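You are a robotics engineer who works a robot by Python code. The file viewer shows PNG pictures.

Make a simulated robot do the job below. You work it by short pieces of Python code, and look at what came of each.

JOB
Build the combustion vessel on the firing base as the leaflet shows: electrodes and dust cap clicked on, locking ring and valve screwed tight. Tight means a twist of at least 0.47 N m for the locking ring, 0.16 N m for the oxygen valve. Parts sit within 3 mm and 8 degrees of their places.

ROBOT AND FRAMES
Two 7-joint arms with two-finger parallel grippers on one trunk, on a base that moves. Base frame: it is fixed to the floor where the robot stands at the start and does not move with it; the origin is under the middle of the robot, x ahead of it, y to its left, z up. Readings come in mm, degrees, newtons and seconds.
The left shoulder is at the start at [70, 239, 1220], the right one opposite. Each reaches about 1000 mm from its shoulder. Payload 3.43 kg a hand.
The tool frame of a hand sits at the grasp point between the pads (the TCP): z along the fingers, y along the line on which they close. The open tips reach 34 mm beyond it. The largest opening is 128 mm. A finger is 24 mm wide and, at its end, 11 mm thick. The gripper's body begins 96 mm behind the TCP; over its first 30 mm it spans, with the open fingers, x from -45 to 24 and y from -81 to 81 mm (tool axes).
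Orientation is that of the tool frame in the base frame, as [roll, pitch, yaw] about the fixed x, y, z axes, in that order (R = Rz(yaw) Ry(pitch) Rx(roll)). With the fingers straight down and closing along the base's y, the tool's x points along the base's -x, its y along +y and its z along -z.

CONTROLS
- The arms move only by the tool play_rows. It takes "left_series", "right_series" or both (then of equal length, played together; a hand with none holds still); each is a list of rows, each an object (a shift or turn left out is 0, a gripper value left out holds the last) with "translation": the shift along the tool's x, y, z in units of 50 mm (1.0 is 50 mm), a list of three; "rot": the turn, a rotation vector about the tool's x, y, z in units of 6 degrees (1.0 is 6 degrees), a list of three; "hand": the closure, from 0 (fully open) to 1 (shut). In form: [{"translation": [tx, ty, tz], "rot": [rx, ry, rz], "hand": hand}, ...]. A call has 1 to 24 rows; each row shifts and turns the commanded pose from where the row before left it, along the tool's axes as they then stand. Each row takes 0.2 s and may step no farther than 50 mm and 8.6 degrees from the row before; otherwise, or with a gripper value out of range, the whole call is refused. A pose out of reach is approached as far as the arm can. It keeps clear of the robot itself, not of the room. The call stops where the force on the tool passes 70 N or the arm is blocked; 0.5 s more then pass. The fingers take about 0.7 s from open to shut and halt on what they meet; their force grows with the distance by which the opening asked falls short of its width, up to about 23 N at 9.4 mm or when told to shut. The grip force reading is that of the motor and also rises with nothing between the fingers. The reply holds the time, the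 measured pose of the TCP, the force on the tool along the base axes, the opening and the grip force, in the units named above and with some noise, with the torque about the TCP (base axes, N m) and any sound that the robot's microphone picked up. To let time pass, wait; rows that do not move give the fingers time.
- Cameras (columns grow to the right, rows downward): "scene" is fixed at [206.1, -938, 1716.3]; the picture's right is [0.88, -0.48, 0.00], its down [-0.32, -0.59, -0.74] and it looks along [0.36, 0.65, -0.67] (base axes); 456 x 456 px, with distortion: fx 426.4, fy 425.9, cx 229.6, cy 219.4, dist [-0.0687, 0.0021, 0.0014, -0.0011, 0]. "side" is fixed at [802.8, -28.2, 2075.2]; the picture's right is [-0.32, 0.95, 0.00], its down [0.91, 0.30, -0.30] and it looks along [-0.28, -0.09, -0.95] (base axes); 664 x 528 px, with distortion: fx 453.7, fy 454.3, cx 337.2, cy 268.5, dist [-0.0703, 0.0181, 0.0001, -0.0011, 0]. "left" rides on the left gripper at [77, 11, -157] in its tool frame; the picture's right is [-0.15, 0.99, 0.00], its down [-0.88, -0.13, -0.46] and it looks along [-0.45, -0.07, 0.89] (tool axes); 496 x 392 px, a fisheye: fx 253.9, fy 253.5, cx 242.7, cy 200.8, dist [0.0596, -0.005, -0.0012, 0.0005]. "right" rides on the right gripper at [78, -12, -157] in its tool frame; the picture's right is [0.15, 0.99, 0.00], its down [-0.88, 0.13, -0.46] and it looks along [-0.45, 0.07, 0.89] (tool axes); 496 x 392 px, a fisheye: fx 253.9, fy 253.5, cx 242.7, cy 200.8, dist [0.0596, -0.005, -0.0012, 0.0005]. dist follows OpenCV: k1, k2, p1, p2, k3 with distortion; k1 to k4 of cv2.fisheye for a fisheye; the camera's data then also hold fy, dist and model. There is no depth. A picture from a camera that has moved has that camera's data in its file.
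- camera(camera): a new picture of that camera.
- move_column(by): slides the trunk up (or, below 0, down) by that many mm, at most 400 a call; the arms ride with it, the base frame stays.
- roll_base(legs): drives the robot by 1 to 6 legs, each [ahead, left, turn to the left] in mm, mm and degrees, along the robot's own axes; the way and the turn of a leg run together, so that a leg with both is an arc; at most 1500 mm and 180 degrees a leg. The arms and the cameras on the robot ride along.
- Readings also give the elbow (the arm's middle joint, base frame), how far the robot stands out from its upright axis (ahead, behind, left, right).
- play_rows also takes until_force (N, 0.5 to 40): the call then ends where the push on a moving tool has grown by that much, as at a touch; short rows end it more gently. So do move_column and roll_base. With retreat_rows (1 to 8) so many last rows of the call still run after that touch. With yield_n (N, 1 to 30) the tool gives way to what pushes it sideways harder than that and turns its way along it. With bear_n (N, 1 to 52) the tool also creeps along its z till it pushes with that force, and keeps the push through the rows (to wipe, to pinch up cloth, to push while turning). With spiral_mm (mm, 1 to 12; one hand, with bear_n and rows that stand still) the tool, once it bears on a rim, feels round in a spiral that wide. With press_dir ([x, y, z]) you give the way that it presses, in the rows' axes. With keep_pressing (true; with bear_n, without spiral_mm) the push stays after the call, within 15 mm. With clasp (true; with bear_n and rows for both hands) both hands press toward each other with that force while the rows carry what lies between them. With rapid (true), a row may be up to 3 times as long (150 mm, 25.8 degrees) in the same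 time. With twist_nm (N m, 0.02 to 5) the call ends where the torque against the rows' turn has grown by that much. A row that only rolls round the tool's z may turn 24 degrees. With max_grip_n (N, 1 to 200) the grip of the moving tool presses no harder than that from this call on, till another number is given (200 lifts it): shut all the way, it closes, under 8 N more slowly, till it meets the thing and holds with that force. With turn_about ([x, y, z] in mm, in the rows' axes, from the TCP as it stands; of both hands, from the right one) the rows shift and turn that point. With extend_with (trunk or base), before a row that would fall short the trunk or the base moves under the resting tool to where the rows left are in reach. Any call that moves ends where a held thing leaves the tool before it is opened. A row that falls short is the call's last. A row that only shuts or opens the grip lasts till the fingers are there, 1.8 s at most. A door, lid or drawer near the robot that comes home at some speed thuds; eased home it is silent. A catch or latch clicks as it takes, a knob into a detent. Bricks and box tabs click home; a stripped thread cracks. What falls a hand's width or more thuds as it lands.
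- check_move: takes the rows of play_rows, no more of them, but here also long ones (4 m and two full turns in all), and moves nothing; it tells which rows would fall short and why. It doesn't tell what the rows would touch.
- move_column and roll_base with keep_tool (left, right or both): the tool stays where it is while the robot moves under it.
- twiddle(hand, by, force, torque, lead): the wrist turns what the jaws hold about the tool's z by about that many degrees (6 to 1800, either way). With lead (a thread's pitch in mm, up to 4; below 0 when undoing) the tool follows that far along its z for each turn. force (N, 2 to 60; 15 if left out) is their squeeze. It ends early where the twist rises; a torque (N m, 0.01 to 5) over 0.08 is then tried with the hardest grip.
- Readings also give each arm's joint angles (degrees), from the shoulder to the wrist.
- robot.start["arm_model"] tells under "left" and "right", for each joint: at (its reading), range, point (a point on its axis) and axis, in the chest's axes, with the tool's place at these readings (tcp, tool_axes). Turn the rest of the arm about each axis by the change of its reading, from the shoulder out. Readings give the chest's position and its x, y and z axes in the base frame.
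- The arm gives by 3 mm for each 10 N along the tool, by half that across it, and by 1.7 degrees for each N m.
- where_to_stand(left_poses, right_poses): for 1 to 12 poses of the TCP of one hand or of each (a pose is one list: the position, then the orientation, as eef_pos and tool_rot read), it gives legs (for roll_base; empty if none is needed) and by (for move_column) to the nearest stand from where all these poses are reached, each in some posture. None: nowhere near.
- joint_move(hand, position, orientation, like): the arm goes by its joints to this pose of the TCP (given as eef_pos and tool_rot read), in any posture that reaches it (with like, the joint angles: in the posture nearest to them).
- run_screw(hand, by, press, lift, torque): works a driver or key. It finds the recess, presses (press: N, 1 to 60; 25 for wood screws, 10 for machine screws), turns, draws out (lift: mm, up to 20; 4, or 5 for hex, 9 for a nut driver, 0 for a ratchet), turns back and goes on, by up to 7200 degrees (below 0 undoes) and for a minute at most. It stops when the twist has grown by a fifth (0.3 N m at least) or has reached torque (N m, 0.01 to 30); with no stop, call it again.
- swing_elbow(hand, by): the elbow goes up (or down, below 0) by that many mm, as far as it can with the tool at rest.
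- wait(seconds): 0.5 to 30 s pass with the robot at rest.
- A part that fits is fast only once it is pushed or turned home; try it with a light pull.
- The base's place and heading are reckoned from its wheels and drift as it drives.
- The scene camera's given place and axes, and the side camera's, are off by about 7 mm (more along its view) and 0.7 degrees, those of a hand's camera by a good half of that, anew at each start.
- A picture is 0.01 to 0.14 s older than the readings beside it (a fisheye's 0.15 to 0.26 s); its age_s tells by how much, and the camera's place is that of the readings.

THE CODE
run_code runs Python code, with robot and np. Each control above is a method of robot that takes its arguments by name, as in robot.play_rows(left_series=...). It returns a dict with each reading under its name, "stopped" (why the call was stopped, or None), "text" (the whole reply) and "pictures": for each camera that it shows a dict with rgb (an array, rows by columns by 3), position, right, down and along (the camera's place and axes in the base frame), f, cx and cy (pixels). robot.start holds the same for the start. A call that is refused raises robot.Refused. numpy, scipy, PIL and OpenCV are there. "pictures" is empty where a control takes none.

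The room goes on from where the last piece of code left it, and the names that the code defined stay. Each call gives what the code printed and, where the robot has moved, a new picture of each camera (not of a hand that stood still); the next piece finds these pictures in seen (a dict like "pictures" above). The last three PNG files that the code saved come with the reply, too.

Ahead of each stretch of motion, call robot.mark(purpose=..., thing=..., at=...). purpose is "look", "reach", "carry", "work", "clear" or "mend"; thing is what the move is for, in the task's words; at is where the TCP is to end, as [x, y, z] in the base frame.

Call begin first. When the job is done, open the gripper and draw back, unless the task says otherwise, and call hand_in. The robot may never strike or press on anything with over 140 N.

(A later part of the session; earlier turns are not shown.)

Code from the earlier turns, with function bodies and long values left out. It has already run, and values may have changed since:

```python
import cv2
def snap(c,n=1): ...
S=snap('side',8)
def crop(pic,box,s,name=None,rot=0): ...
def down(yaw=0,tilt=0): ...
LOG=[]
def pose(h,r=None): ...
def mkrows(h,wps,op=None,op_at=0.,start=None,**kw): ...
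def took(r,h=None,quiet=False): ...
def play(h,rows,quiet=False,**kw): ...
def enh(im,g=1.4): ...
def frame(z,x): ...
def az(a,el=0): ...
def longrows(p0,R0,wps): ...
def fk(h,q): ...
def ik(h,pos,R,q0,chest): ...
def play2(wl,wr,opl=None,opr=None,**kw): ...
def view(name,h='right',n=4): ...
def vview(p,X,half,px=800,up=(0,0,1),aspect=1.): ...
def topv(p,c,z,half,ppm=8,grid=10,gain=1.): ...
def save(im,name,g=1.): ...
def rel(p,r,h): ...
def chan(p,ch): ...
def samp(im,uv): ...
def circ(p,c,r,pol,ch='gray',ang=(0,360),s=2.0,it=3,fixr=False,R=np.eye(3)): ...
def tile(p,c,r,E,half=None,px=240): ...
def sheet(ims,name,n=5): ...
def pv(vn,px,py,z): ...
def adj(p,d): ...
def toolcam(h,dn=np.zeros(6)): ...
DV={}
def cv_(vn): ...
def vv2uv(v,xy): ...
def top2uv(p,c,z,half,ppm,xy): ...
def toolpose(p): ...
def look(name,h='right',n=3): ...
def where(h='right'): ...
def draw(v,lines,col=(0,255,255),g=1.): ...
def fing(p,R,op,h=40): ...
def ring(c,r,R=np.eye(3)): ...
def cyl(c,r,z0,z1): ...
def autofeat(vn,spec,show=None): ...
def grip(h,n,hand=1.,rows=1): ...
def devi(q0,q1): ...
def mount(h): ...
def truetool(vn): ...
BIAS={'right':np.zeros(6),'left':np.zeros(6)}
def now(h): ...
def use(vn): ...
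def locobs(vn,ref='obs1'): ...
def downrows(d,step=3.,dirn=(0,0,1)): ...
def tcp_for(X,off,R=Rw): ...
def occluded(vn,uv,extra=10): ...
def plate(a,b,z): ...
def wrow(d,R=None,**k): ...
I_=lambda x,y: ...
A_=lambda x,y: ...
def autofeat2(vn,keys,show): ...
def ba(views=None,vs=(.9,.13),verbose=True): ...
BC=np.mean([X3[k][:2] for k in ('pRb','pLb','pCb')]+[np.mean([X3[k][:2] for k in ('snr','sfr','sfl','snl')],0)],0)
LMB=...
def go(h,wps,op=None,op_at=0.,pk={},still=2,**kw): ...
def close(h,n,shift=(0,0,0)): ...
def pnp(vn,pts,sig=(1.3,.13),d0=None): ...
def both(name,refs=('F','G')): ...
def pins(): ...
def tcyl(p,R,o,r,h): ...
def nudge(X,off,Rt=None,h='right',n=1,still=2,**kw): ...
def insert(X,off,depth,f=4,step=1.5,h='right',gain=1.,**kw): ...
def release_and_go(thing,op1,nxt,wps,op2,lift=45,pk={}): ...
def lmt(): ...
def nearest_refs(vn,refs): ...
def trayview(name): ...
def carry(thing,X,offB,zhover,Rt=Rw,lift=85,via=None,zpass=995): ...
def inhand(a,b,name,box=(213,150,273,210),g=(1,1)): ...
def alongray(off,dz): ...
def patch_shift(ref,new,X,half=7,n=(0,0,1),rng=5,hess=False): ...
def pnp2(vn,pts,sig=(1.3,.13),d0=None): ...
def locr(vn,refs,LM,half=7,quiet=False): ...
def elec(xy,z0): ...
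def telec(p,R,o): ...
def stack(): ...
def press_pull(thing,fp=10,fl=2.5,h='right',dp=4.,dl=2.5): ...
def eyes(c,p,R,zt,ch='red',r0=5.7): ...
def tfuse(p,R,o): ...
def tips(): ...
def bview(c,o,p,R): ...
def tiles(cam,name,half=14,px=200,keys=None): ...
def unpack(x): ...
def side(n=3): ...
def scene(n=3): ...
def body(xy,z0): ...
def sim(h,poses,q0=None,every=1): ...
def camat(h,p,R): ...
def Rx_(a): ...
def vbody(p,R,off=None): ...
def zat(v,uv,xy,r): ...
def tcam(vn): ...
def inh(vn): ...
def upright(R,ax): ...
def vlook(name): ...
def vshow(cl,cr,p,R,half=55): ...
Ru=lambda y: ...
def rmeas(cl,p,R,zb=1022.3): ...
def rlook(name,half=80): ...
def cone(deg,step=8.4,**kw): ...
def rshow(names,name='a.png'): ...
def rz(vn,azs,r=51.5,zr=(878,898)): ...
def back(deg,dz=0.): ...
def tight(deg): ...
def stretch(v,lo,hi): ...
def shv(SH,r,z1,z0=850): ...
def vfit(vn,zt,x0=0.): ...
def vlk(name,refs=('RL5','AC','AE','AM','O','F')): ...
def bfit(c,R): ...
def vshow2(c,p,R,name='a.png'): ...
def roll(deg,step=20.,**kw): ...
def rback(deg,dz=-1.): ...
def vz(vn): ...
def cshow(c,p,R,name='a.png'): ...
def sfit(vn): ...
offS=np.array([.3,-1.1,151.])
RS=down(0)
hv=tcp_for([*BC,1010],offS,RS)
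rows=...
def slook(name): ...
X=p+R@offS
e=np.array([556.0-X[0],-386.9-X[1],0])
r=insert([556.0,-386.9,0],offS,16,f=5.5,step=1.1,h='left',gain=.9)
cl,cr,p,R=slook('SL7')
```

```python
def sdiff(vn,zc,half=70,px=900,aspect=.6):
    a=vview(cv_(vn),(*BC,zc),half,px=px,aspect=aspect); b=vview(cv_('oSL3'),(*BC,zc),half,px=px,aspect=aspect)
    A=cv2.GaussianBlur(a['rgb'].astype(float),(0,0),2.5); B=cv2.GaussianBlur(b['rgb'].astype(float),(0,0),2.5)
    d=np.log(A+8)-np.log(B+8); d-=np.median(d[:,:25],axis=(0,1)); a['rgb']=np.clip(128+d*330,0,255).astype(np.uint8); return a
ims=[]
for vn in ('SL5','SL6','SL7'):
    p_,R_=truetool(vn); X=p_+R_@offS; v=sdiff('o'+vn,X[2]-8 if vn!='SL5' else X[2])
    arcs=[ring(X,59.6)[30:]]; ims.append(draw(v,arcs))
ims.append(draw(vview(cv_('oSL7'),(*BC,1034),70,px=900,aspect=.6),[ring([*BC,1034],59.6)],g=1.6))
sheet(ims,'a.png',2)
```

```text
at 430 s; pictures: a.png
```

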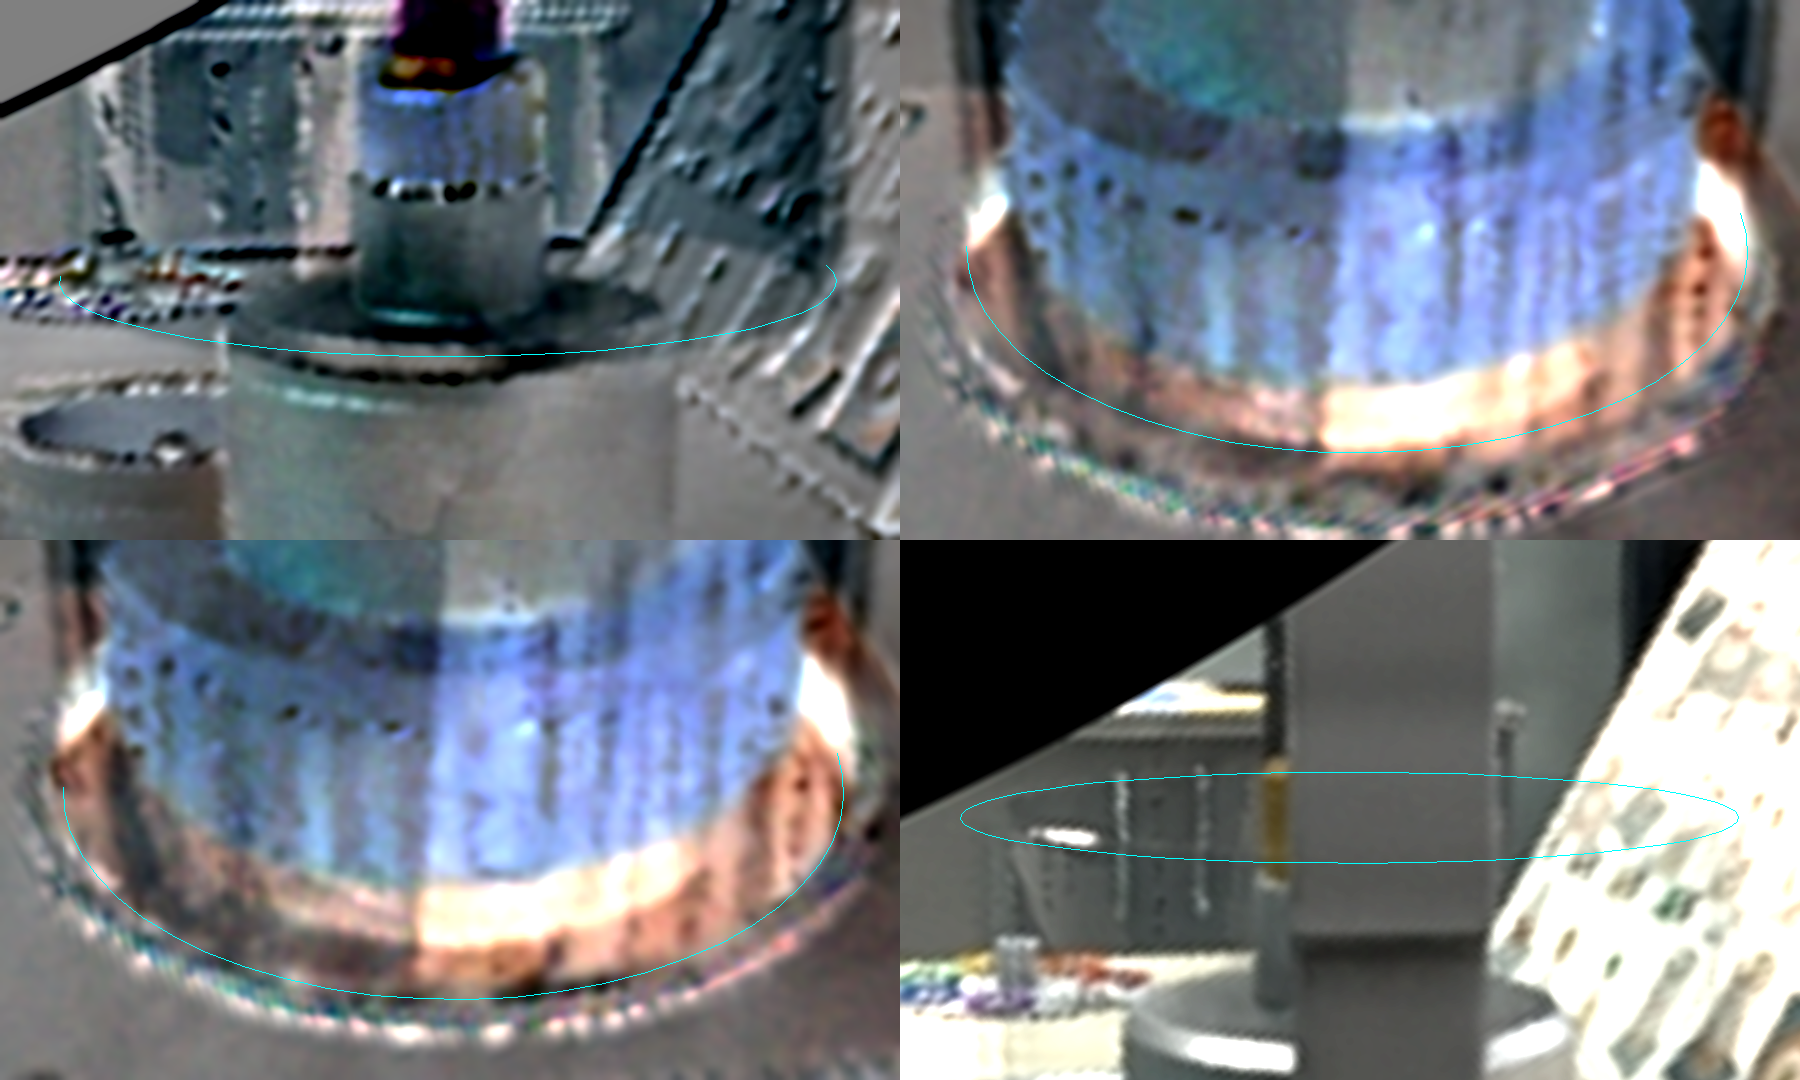

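```python
p,R=now('left'); q=np.array([470,-150,1130.])
robot.mark(purpose='clear',thing='shield tube',at=list(q))
r=play('left',[wrow([0,0,-.7],R,hand=0.),{},{}])
p,R=pose('left')
rows=[wrow([0,0,d],R) for d in (10,22,30)]; p2=p+[0,0,62]
rows+=mkrows('left',[(p2+[0,0,55],R),(q,down(8))],start=(p2,R),step=40,blend=30)
r=play('left',rows+[{},{}])
look('oF1','right'); DV['oF1']=DV['oSL7'].copy(); cr=locr('oF1',['oSL3'],LMB)
v=vview(cr,(*BC,960),125,px=900); draw(v,[],g=1.3).save('a.png')
ims=[draw(sdiff('oF1',860),[ring([*BC,863.5],59.6)[30:]]),draw(sdiff('oF1',1030),[ring([*BC,1033.5],59.6)])]
sheet(ims,'b.png',2)
sd=side(5); sc=scene(5); cl=look('F1','left')
sheet([draw(vview(cam,(*BC,950),130,px=600),[],g=g) for cam,g in ((sd,1.1),(sc,1.5),(cl,1.1))],'c.png')
```

```text
left t 431.0 pos [556.4, -386.4, 1018.2] rot [179.9, 0.0, 179.8] F [-0.4, -0.5, -0.2] T [-0.02, 0.01, -0.03] op 128.1 g 0.1
  >> left joints allow a turn about the tool's z of: [80.0, -300.0]
left t 434.0 pos [470.1, -149.6, 1128.9] rot [-179.9, -0.2, -171.7] F [-0.2, -0.2, 0.2] T [0.0, 0.01, 0.02] op 128.1 g 0.0
  >> left joints allow a turn about the tool's z of: [90.0, -280.0]
oF1 n 19 res 0.1 0.31 dv [-0.33 -0.08 -0.48  0.08  0.08 -0.08]
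at 434 s; pictures: scene, left, side, a.png, b.png, c.png
```

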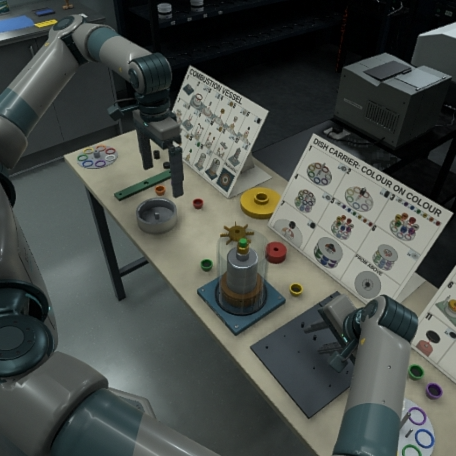

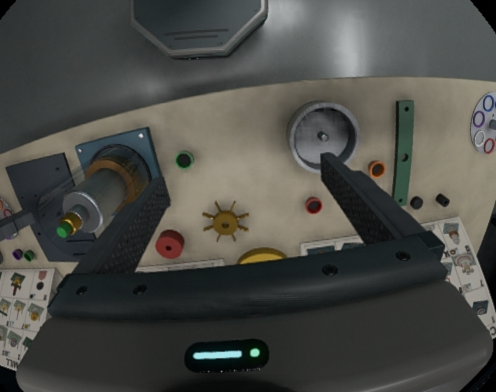

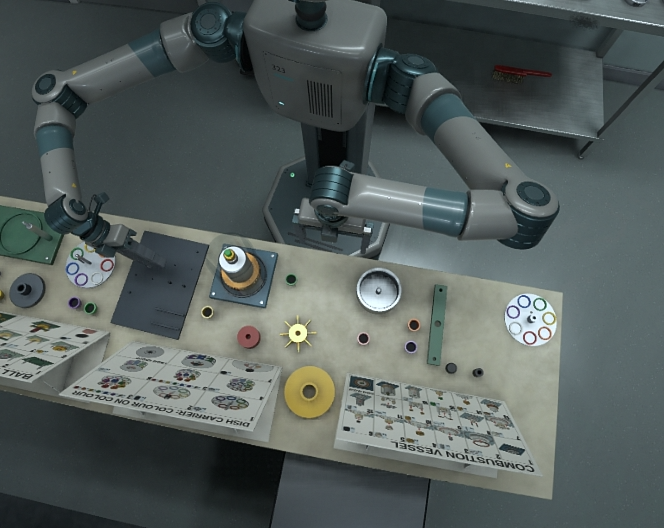

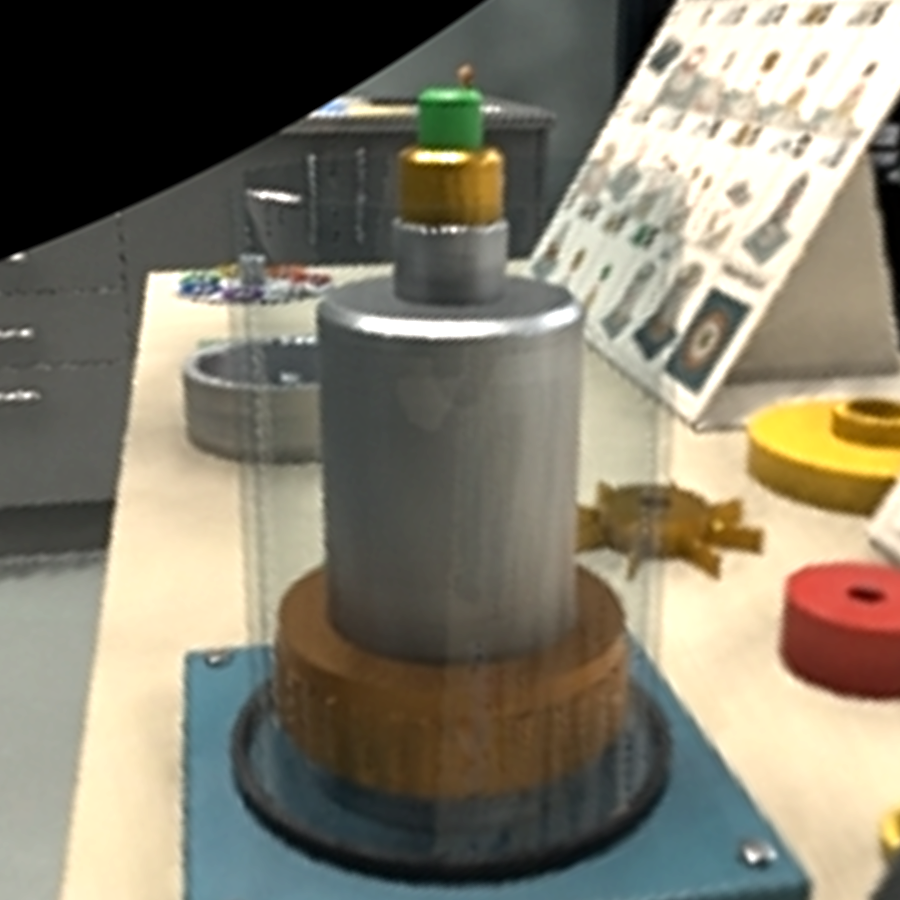

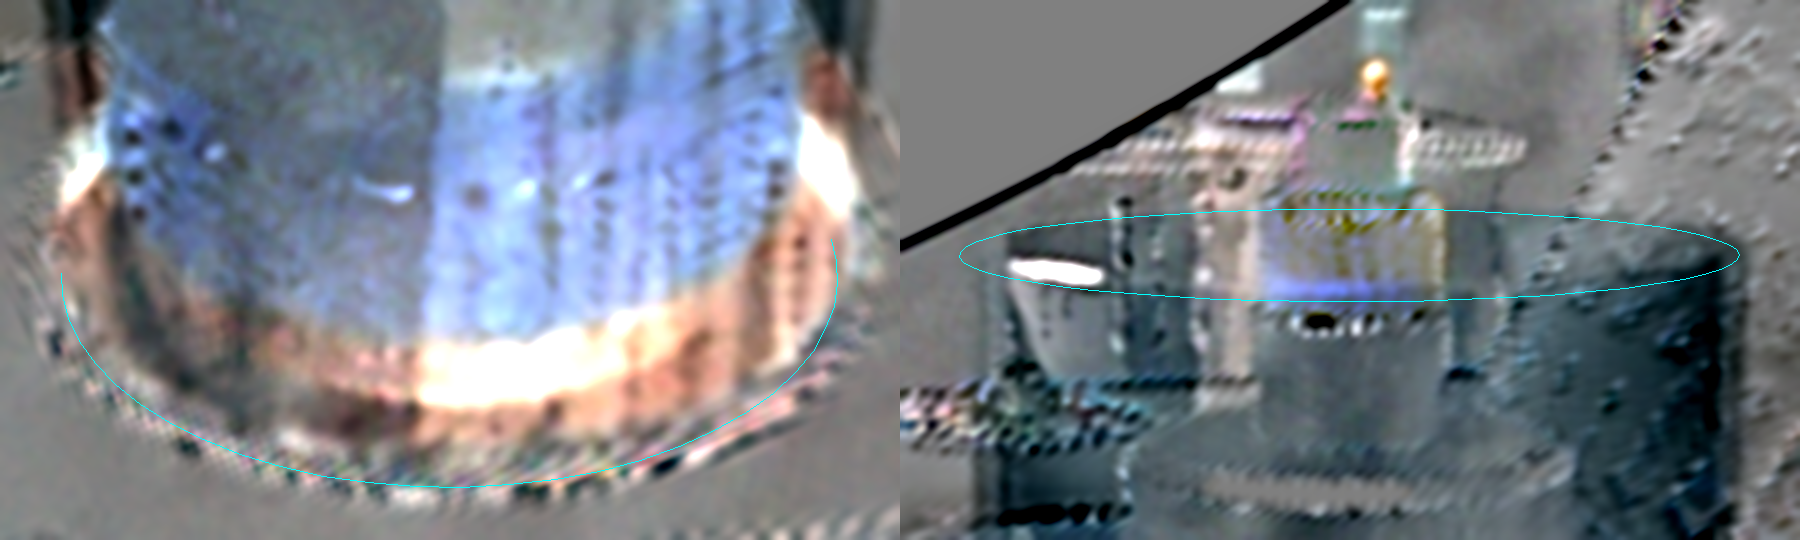

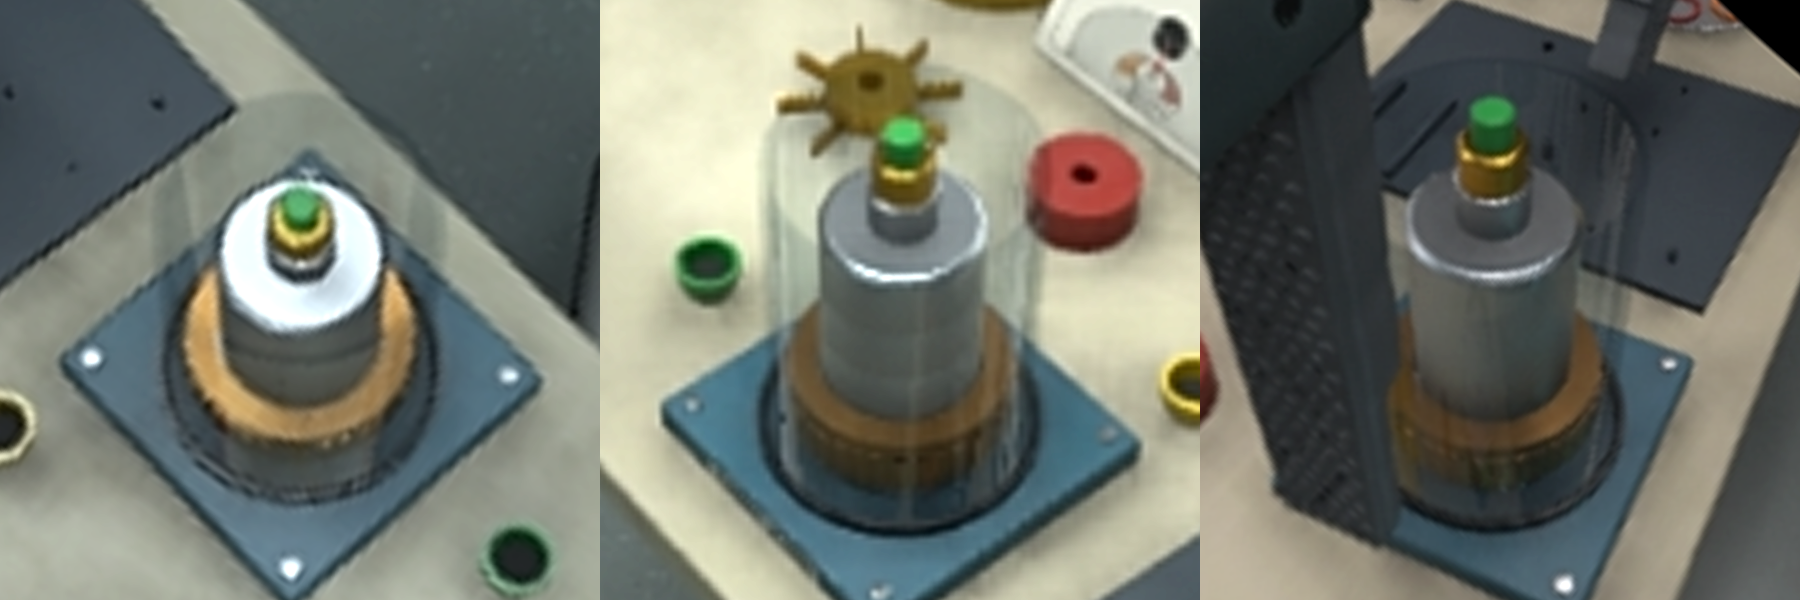

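```python
cl=locr('F1',['SL6','BL6','BL3','CD'],LMB)
ims=[]
for cam,lo,hi in ((sd,40,200),(sc,30,190),(cl,20,170)):
    v=stretch(vview(cam,(*BC,1000),90,px=600),lo,hi); q=ring([*BC,1033.5],61.5); ims.append(draw(v,[q[i:i+2] for i in range(0,58,4)]+[ring([*BC,1053],7.7)],(255,0,0)))
sheet(ims,'a.png')
a=crop(S,(0,190,600,500),2); b=crop(snap('side',3),(0,190,600,500),2); sheet([a,b],'b.png',1)
print([ (l['time_s'],ln) for l in LOG for ln in l['text'].split('\n') if ln.startswith('heard')])
```

```text
F1 n 4 res 0.21 1.8 dv [-1.91 -0.77 -0.76 -0.07  0.15  0.05]
[(139.1, 'heard: snap'), (158.5, 'heard: snap'), (405.4, 'heard: snap')]
at 434 s; pictures: a.png, b.png
```

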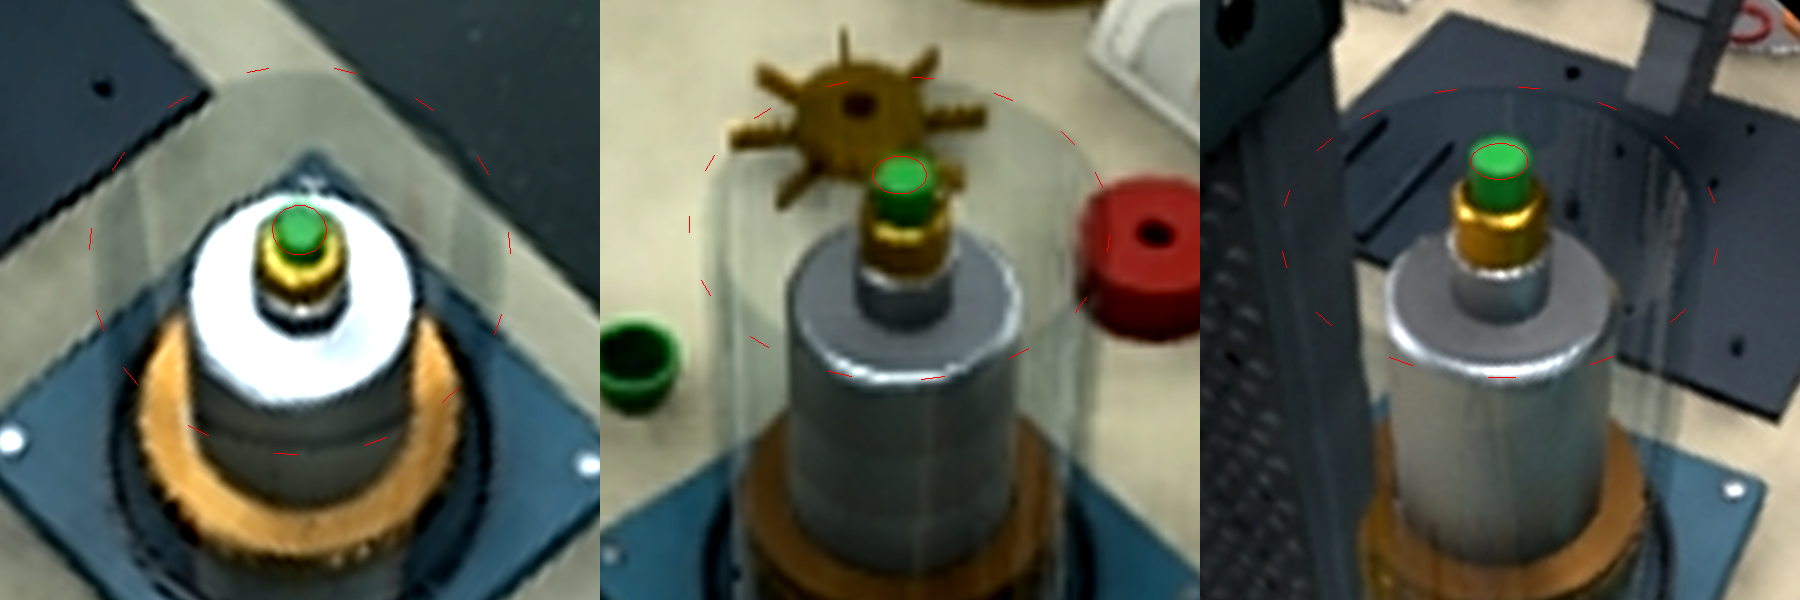

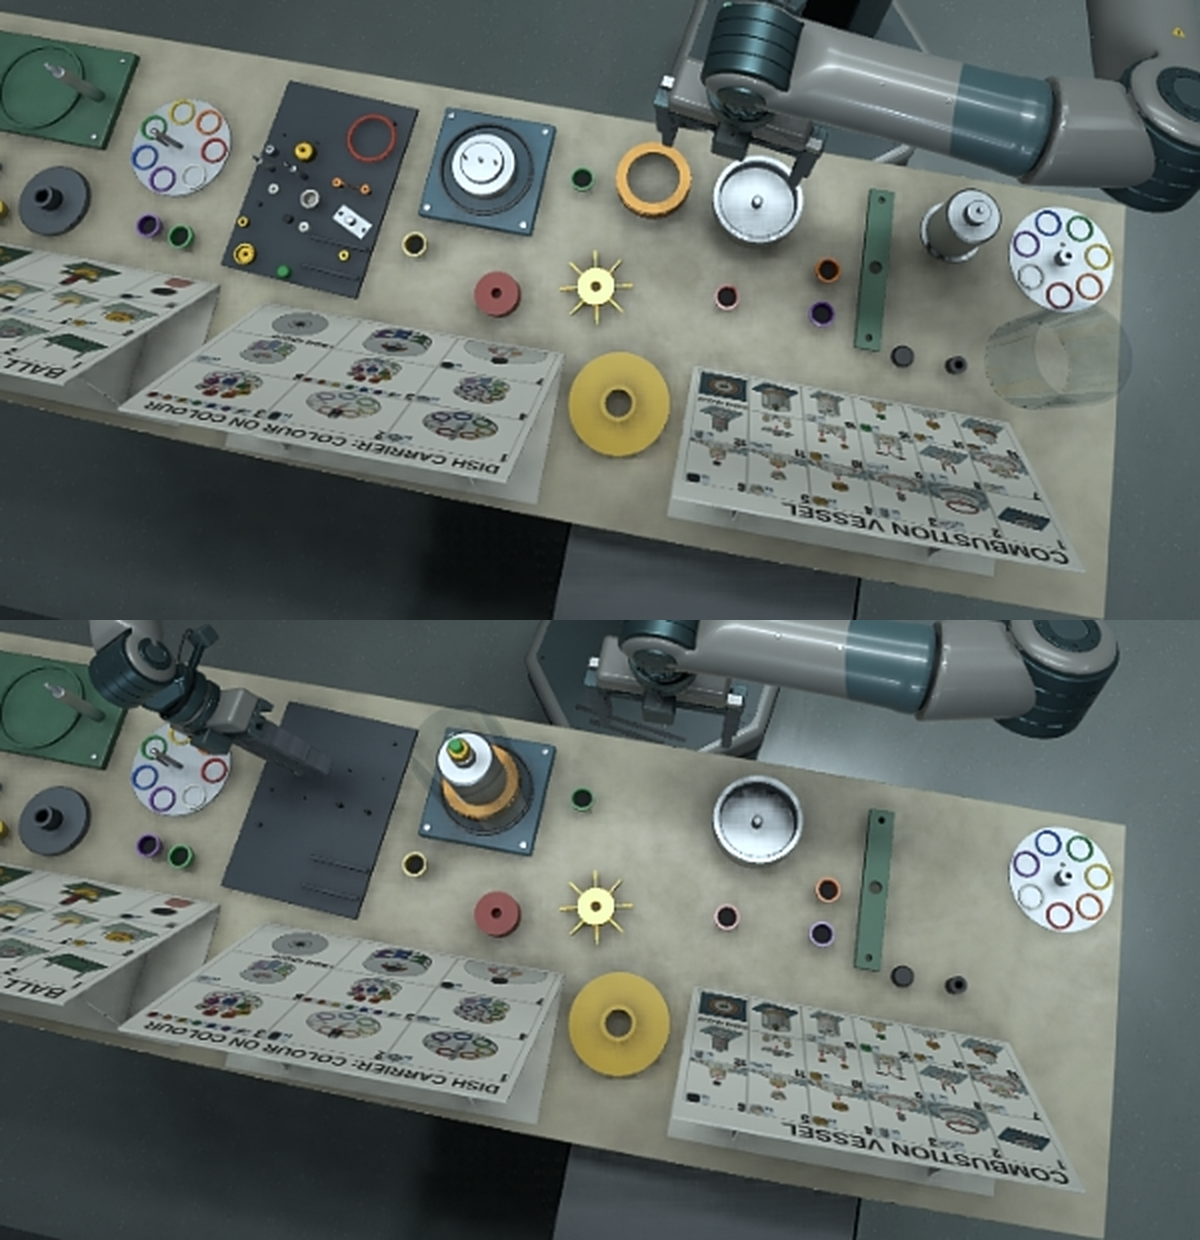

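Request:
hand_in()

```text
Handed in.
```

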